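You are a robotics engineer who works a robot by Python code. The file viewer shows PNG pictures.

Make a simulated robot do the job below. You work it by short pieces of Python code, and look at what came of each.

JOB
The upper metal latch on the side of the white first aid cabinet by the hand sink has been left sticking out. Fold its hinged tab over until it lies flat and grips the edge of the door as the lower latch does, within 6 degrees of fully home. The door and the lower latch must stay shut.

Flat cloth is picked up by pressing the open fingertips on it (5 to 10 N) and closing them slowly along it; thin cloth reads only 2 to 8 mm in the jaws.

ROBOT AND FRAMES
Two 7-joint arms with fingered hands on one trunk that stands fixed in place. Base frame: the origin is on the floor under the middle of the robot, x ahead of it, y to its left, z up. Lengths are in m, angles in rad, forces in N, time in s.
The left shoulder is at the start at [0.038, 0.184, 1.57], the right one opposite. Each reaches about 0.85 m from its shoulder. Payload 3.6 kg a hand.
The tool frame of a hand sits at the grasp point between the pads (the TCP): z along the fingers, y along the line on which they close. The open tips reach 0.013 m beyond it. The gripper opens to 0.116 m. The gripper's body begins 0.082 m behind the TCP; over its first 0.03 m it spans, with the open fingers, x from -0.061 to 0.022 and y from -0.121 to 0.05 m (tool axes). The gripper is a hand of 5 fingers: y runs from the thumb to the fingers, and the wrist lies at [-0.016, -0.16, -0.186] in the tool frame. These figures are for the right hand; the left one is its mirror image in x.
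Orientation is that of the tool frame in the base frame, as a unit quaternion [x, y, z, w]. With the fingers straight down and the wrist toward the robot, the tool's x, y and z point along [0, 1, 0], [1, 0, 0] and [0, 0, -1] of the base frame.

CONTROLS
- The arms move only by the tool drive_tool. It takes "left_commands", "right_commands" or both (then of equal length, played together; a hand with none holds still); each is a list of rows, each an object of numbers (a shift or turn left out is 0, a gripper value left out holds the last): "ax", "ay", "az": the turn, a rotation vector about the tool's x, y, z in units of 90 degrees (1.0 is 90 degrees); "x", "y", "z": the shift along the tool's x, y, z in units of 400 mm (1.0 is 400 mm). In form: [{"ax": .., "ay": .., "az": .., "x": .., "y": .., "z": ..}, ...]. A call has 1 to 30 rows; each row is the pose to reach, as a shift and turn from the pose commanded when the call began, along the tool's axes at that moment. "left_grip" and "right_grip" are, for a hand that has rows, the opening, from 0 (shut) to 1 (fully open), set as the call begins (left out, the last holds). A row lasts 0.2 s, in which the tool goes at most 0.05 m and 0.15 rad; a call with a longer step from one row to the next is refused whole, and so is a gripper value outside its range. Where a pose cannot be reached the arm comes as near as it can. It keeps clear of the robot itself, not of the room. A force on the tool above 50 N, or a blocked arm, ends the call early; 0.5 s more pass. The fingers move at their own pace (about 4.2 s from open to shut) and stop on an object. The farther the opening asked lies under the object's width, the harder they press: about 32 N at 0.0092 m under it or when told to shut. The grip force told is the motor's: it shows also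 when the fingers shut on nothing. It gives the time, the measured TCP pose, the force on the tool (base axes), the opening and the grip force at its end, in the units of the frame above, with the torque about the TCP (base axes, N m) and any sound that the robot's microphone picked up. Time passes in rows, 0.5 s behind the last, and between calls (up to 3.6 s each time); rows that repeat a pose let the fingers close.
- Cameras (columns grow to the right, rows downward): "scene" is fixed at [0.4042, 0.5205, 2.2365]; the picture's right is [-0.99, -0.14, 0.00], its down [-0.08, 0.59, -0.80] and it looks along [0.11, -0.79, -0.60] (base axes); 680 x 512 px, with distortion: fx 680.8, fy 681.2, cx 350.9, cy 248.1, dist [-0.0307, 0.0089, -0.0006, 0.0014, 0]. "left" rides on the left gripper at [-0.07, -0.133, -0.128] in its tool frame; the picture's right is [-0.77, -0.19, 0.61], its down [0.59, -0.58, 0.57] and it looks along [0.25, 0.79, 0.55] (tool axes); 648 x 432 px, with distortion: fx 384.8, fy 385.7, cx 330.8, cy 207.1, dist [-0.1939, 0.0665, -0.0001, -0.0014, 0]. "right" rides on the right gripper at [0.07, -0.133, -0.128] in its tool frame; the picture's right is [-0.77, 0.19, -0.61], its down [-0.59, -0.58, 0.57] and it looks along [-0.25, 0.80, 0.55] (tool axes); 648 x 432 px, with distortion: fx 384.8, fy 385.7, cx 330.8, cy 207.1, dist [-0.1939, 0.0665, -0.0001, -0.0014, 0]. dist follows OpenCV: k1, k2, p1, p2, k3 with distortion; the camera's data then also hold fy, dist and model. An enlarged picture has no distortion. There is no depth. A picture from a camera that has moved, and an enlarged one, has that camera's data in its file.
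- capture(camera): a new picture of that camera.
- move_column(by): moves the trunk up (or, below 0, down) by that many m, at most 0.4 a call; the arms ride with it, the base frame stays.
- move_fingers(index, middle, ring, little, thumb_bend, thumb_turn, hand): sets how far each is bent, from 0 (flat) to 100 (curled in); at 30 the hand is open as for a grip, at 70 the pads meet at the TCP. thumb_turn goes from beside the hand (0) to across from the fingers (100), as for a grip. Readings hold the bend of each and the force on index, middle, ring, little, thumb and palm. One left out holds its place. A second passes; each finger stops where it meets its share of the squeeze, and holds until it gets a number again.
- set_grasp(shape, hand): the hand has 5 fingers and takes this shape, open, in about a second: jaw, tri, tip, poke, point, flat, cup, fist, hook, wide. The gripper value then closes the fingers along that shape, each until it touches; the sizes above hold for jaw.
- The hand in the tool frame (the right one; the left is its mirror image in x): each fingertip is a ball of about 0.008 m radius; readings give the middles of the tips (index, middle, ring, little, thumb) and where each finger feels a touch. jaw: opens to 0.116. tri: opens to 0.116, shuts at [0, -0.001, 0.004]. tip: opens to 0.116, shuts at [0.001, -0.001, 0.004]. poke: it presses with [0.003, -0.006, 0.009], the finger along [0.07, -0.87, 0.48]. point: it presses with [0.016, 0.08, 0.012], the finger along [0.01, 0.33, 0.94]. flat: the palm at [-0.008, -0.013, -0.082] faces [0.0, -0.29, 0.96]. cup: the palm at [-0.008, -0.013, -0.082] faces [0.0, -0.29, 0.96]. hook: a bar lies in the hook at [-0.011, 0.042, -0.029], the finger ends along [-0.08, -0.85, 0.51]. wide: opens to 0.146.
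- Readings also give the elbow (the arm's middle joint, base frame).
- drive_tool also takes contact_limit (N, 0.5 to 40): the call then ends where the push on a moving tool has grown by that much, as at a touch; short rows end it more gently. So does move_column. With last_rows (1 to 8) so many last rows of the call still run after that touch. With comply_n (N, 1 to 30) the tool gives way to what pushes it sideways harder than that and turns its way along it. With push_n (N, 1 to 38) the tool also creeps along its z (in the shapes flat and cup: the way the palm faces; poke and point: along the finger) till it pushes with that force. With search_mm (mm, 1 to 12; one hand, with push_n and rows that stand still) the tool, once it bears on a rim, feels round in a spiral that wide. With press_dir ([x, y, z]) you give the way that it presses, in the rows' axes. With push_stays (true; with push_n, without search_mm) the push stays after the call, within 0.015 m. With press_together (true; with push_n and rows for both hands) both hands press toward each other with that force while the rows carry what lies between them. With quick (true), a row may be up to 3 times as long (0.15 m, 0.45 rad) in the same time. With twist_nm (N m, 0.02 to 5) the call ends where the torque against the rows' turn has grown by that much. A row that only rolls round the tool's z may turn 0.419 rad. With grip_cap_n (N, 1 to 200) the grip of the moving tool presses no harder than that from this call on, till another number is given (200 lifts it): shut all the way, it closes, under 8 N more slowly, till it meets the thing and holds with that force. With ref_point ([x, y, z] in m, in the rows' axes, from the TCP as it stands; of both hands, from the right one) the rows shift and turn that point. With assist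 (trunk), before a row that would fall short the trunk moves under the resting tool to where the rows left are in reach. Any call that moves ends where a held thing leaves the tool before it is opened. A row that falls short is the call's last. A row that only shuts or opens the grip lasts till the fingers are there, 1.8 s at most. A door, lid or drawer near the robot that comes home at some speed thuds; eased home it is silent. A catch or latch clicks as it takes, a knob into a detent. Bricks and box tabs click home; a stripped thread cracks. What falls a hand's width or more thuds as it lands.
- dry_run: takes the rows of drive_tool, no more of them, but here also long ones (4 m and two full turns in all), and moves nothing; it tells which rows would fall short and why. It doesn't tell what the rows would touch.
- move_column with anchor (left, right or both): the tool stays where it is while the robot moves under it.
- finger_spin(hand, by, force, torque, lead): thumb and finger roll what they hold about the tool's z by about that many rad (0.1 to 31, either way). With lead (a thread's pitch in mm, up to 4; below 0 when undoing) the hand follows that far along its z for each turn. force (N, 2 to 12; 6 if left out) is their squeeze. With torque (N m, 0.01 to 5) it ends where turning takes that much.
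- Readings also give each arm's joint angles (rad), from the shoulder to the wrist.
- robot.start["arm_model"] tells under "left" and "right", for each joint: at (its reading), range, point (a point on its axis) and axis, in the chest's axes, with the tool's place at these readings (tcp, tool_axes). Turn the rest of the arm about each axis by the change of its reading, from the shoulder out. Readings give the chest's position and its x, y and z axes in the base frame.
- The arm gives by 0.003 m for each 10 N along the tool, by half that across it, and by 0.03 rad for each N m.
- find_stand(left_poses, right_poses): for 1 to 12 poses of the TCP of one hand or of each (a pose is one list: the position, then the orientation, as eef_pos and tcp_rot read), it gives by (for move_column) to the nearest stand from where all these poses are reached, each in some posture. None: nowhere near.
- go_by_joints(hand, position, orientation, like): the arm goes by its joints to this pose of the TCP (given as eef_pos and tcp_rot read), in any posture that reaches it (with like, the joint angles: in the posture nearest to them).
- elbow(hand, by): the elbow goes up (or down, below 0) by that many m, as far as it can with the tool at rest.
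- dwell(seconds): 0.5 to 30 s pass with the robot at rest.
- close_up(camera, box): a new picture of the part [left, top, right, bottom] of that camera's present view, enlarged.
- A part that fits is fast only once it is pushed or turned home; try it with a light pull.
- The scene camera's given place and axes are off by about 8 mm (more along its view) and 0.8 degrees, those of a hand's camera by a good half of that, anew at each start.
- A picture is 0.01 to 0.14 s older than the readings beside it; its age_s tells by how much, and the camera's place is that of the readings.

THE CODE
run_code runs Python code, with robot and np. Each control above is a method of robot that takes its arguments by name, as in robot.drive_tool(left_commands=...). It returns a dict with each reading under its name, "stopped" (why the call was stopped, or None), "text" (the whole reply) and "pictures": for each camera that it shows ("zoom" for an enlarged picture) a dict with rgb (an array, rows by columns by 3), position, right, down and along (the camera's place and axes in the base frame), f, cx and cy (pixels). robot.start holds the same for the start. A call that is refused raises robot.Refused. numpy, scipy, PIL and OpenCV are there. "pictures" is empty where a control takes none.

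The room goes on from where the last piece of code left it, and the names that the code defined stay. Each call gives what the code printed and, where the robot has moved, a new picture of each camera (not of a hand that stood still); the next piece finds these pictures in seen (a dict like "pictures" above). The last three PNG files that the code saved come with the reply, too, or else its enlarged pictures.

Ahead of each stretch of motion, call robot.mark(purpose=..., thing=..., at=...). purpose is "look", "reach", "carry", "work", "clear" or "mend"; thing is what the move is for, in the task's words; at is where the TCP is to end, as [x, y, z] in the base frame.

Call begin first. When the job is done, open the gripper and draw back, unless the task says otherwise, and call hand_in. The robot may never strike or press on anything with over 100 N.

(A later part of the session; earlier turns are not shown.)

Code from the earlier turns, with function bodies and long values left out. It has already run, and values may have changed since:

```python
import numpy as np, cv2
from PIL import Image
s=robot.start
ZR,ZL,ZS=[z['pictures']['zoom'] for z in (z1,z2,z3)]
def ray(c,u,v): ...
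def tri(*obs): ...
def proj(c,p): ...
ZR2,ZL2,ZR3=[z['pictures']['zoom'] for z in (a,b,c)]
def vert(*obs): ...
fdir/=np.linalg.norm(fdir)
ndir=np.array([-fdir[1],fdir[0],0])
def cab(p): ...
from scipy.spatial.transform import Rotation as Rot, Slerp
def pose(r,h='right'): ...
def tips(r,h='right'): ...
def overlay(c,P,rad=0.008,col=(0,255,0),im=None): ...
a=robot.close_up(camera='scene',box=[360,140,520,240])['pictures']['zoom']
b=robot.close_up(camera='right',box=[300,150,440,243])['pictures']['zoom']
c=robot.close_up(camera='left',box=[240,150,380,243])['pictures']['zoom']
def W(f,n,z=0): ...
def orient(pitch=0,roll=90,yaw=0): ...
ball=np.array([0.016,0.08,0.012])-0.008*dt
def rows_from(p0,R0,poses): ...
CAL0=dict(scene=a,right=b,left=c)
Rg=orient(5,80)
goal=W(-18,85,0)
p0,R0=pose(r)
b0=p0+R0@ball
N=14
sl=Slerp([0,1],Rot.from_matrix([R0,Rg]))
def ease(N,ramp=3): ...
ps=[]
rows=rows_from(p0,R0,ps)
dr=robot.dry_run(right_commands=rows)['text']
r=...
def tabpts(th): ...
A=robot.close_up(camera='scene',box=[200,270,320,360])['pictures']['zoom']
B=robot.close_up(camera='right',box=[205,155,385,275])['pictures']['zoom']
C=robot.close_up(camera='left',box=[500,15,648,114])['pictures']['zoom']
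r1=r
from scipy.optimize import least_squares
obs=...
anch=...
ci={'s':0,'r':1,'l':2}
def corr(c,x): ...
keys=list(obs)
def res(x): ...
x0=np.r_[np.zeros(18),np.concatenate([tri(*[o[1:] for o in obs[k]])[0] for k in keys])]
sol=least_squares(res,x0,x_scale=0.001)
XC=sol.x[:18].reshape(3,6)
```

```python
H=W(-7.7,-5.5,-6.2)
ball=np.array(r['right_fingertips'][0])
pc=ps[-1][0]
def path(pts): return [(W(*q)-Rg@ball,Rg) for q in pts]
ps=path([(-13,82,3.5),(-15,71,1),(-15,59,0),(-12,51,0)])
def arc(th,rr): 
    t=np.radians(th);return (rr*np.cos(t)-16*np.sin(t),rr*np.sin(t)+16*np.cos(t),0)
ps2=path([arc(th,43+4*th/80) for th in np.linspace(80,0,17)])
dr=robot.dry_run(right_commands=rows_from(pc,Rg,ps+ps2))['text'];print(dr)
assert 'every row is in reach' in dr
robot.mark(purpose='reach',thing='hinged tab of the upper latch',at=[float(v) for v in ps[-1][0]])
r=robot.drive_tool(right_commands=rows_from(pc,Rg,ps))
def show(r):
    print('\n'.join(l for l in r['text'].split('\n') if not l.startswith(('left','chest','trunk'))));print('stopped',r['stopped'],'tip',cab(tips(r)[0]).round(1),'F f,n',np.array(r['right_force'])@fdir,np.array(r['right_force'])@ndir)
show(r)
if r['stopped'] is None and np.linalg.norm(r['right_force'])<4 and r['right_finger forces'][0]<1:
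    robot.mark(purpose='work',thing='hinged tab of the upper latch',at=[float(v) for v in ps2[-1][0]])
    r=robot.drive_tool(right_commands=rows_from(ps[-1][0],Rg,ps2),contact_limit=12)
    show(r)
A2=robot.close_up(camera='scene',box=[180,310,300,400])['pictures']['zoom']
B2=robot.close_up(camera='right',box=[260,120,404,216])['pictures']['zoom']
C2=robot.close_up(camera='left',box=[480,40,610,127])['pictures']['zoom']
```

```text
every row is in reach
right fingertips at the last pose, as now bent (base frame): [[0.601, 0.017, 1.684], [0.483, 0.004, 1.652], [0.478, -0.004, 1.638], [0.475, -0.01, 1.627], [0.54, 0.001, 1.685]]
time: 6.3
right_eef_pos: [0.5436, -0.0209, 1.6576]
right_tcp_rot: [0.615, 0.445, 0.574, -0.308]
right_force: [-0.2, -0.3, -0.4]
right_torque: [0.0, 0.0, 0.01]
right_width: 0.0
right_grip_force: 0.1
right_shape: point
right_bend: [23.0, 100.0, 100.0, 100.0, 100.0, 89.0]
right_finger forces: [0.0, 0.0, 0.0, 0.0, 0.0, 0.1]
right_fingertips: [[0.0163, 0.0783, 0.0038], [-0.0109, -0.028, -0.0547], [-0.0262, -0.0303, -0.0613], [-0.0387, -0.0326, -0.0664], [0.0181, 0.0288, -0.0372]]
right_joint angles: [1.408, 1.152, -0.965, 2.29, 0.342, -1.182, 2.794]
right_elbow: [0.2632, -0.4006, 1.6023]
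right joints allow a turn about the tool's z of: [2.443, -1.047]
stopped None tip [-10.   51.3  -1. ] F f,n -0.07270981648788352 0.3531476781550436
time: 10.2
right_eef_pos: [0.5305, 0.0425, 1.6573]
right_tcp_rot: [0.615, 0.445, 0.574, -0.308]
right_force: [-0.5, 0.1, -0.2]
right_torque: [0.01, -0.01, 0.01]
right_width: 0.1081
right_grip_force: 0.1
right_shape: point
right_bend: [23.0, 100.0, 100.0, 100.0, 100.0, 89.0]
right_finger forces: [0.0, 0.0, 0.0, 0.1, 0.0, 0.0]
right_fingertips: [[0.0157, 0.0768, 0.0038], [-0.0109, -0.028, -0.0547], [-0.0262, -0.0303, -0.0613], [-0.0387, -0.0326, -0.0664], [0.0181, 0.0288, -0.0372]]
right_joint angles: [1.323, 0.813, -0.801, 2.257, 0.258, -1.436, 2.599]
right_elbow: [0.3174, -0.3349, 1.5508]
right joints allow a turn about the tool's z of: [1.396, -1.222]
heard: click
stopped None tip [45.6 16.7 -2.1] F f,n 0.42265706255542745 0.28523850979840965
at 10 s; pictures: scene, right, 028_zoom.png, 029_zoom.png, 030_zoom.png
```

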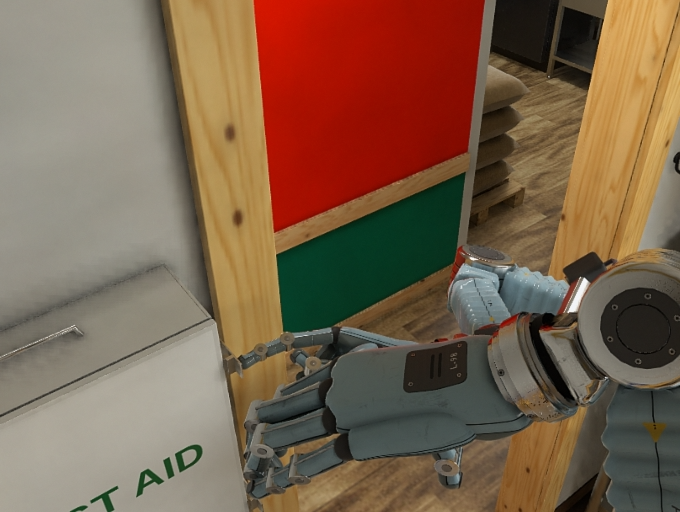

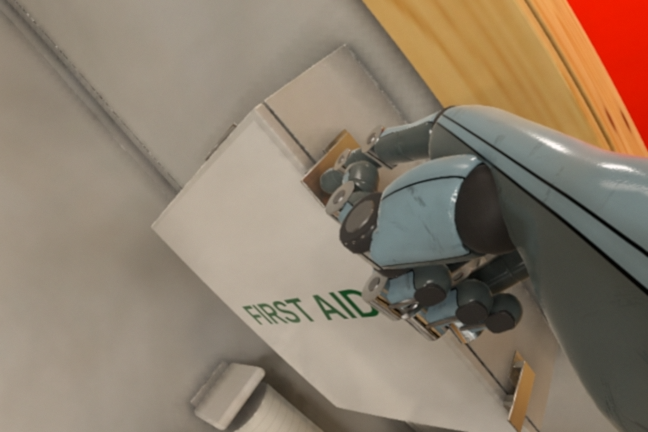

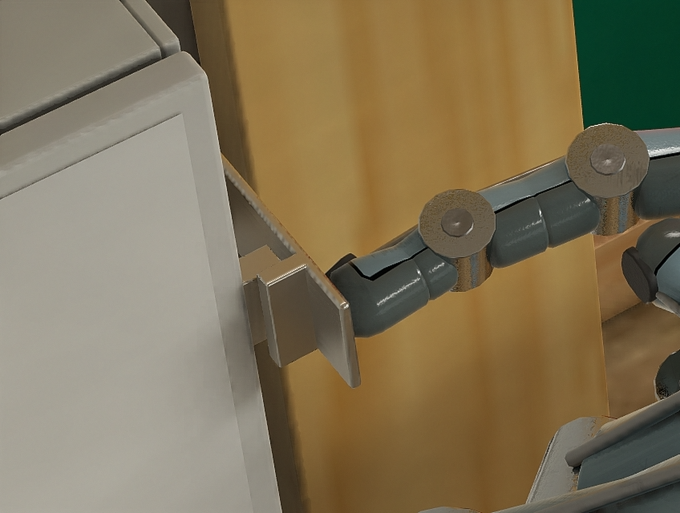

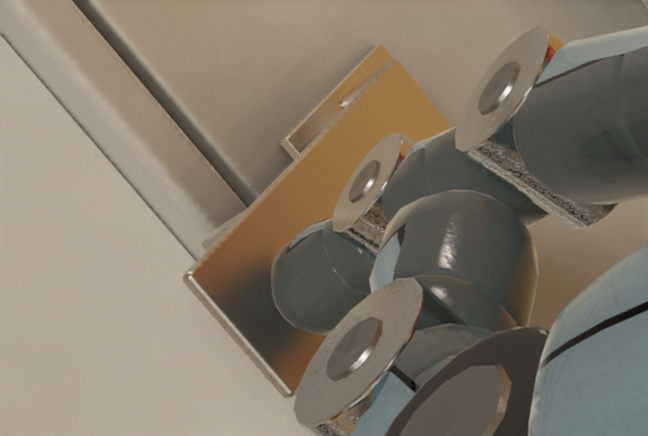

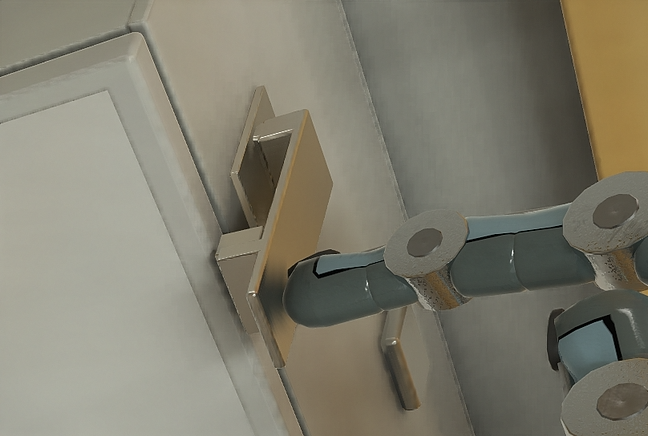

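```python
def onz(c,u,v,z):
    o,d=ray(c,u,v);return o+d*(z-o[2])/d[2]
q=tri((corr(A2,XC[0]),347,304),(corr(B2,XC[1]),187,277),(corr(C2,XC[2]),255,293));print('tip',cab(q[0]),q[1])
t=cab(q[0]);print('angle from tip',np.degrees(np.arctan2(t[1],t[0])-np.arctan2(8,56)))
def ang(c,a,b,z):
    d=cab(onz(c,*a,z))-cab(onz(c,*b,z));return np.degrees(np.arctan2(d[1],d[0])).round(1),np.linalg.norm(d).round(1)
zt=H[2]+0.0117
print('upper L',ang(corr(C2,XC[2]),(255,293),(307,110),zt))
print('plate L',ang(corr(C2,XC[2]),(236,174),(264,86),zt+.003))
print('lower L',ang(corr(ZL2,XC[2]),(333,306),(364,119),zt-0.272))
print('upper R',ang(corr(B2,XC[1]),(187,277),(396,62),zt))
print('plate R',ang(corr(B2,XC[1]),(283,142),(382,45),zt+.003))
_=robot.close_up(camera='left',box=[530,190,638,262])
```

```text
tip [57.9131  7.9223 12.2833] [0.1, 0.7, 0.5]
angle from tip -0.3406164071536621
upper L (np.float64(-0.0), np.float64(61.6))
plate L (np.float64(-0.6), np.float64(31.6))
lower L (np.float64(-0.1), np.float64(61.6))
upper R (np.float64(-2.7), np.float64(58.8))
plate R (np.float64(-7.5), np.float64(27.8))
at 10 s; pictures: 032_zoom.png
```

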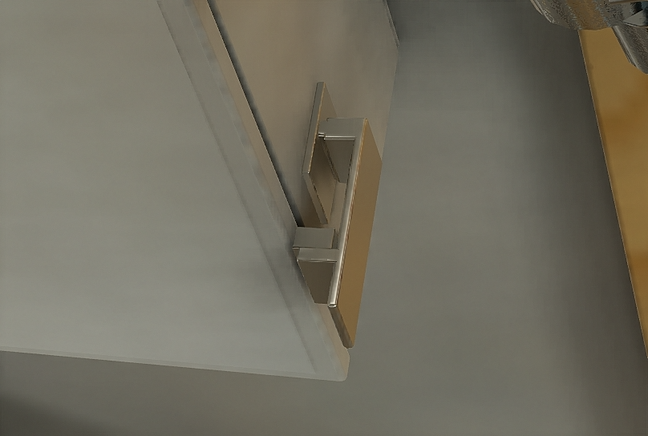

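```python
a0=np.array(arc(0,43));a1=np.array([20,120,0])
ps3=path([a0+(a1-a0)*u for u in ease(6,2)])
rows=rows_from(ps2[-1][0],Rg,ps3)
dr=robot.dry_run(right_commands=rows)['text'];print(dr)
if 'every row is in reach' in dr:
    robot.mark(purpose='clear',thing='hinged tab of the upper latch',at=[float(v) for v in ps3[-1][0]])
    r=robot.drive_tool(right_commands=rows,right_grip=1.0)
    show(r)
    A3=robot.close_up(camera='scene',box=[180,310,300,400])['pictures']['zoom']
    C3=robot.close_up(camera='left',box=[480,40,610,127])['pictures']['zoom']
    C4=robot.close_up(camera='left',box=[270,10,648,270])['pictures']['zoom']
```

```text
right hand would fall short: row 6 (row 6: joint 4 at its end (1 is at the shoulder); short by 0.009 m and 0.0 rad; another posture of the arm reaches the last pose; with assist the robot looks for a place from which the rows are in reach)
right fingertips at the last pose, as now bent (base frame): [[0.543, -0.073, 1.683], [0.425, -0.086, 1.652], [0.42, -0.094, 1.638], [0.418, -0.1, 1.627], [0.482, -0.089, 1.685]]
at 10 s; pictures: scene
```

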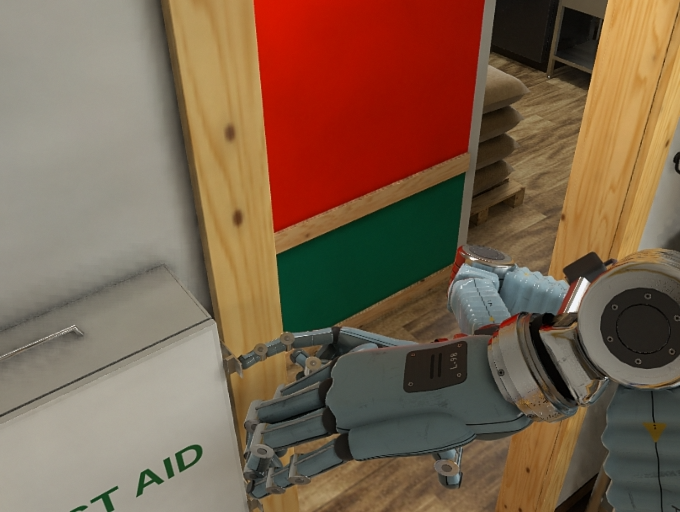

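```python
a1=np.array([20,140,30])
ps3=[]
for u in ease(7,2):
    u=min(u,1);R=sl(1-0.33*u).as_matrix();ps3.append((W(*(a0+(a1-a0)*u))-R@ball,R))
rows=rows_from(ps2[-1][0],Rg,ps3)
dr=robot.dry_run(right_commands=rows)['text'];print(dr)
if 'every row is in reach' in dr:
    robot.mark(purpose='clear',thing='hinged tab of the upper latch',at=[float(v) for v in ps3[-1][0]])
    r=robot.drive_tool(right_commands=rows,right_grip=1.0)
    show(r)
    A3=robot.close_up(camera='scene',box=[180,310,300,400])['pictures']['zoom']
    C3=robot.close_up(camera='left',box=[480,40,610,127])['pictures']['zoom']
    C4=robot.close_up(camera='left',box=[270,10,648,270])['pictures']['zoom']
```

```text
every row is in reach
right fingertips at the last pose, as now bent (base frame): [[0.529, -0.087, 1.713], [0.41, -0.119, 1.708], [0.405, -0.133, 1.7], [0.402, -0.143, 1.693], [0.47, -0.104, 1.731]]
time: 12.1
right_eef_pos: [0.4555, -0.0804, 1.6923]
right_tcp_rot: [0.686, 0.565, 0.404, -0.218]
right_force: [0.6, -0.1, 0.3]
right_torque: [-0.02, 0.03, 0.03]
right_width: 0.1081
right_grip_force: 0.0
right_shape: point
right_bend: [23.0, 100.0, 100.0, 100.0, 100.0, 89.0]
right_finger forces: [0.0, 0.0, 0.0, 0.0, 0.1, 0.1]
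right_fingertips: [[0.0157, 0.0768, 0.0038], [-0.0109, -0.028, -0.0547], [-0.0262, -0.0303, -0.0613], [-0.0387, -0.0326, -0.0664], [0.0181, 0.0288, -0.0372]]
right_joint angles: [1.412, 1.391, -0.503, 2.342, 1.152, -1.304, 2.061]
right_elbow: [0.1988, -0.4461, 1.638]
right joints allow a turn about the tool's z of: [2.094, -2.967]
stopped None tip [ 19.7 140.9  30.4] F f,n -0.4929665549776862 -0.3563481102425433
at 12 s; pictures: scene, right, 037_zoom.png, 038_zoom.png, 039_zoom.png
```

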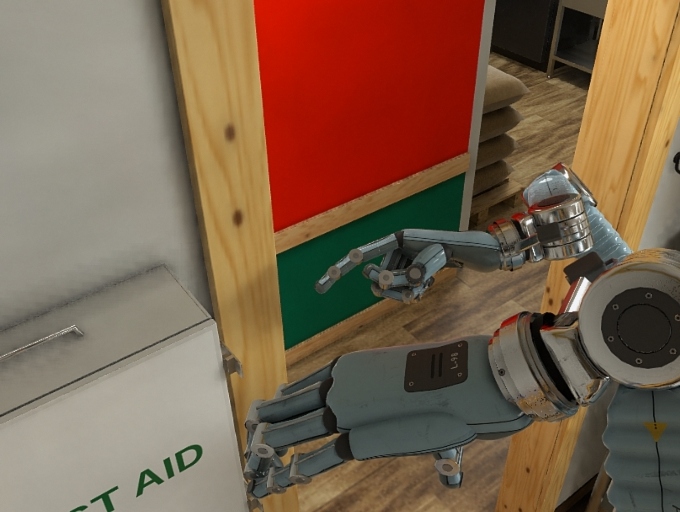

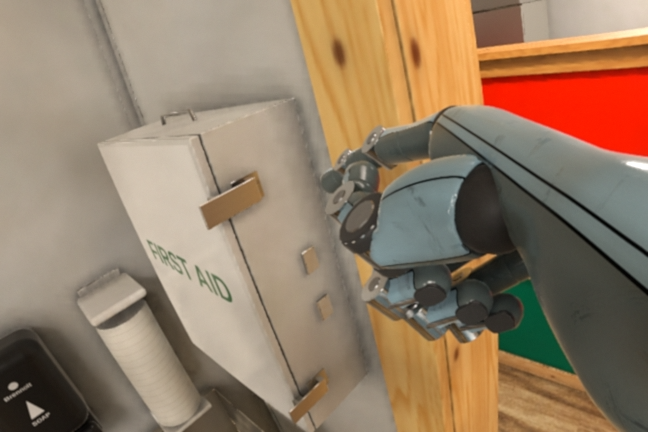

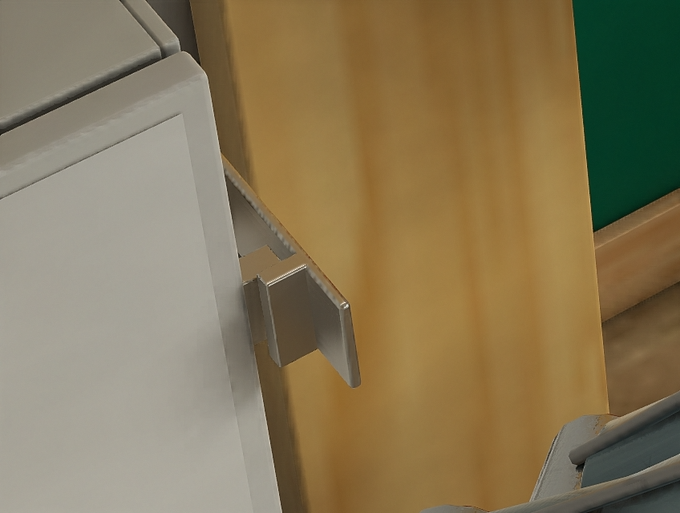

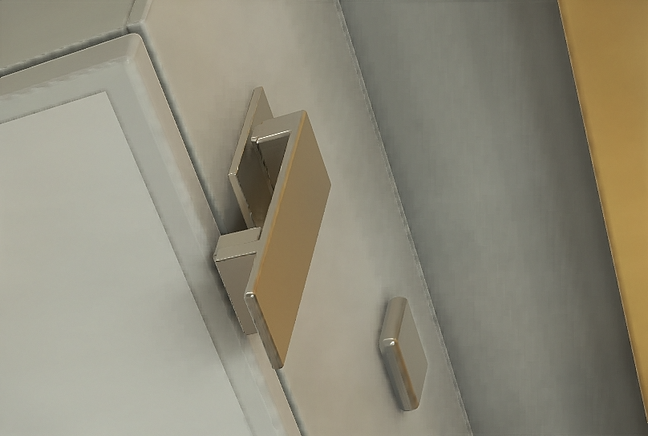

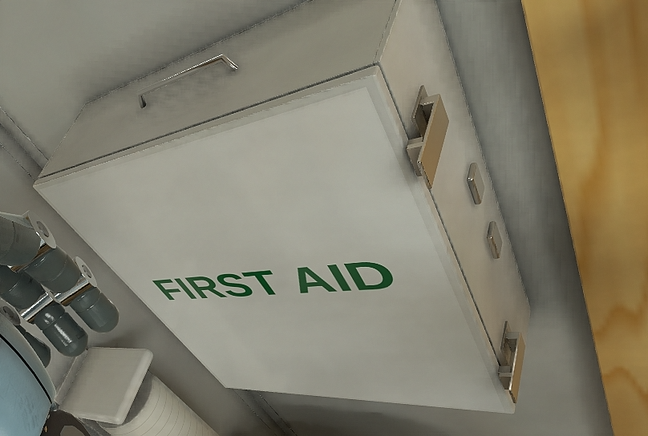

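Request:
hand_in()

```text
Handed in.
```

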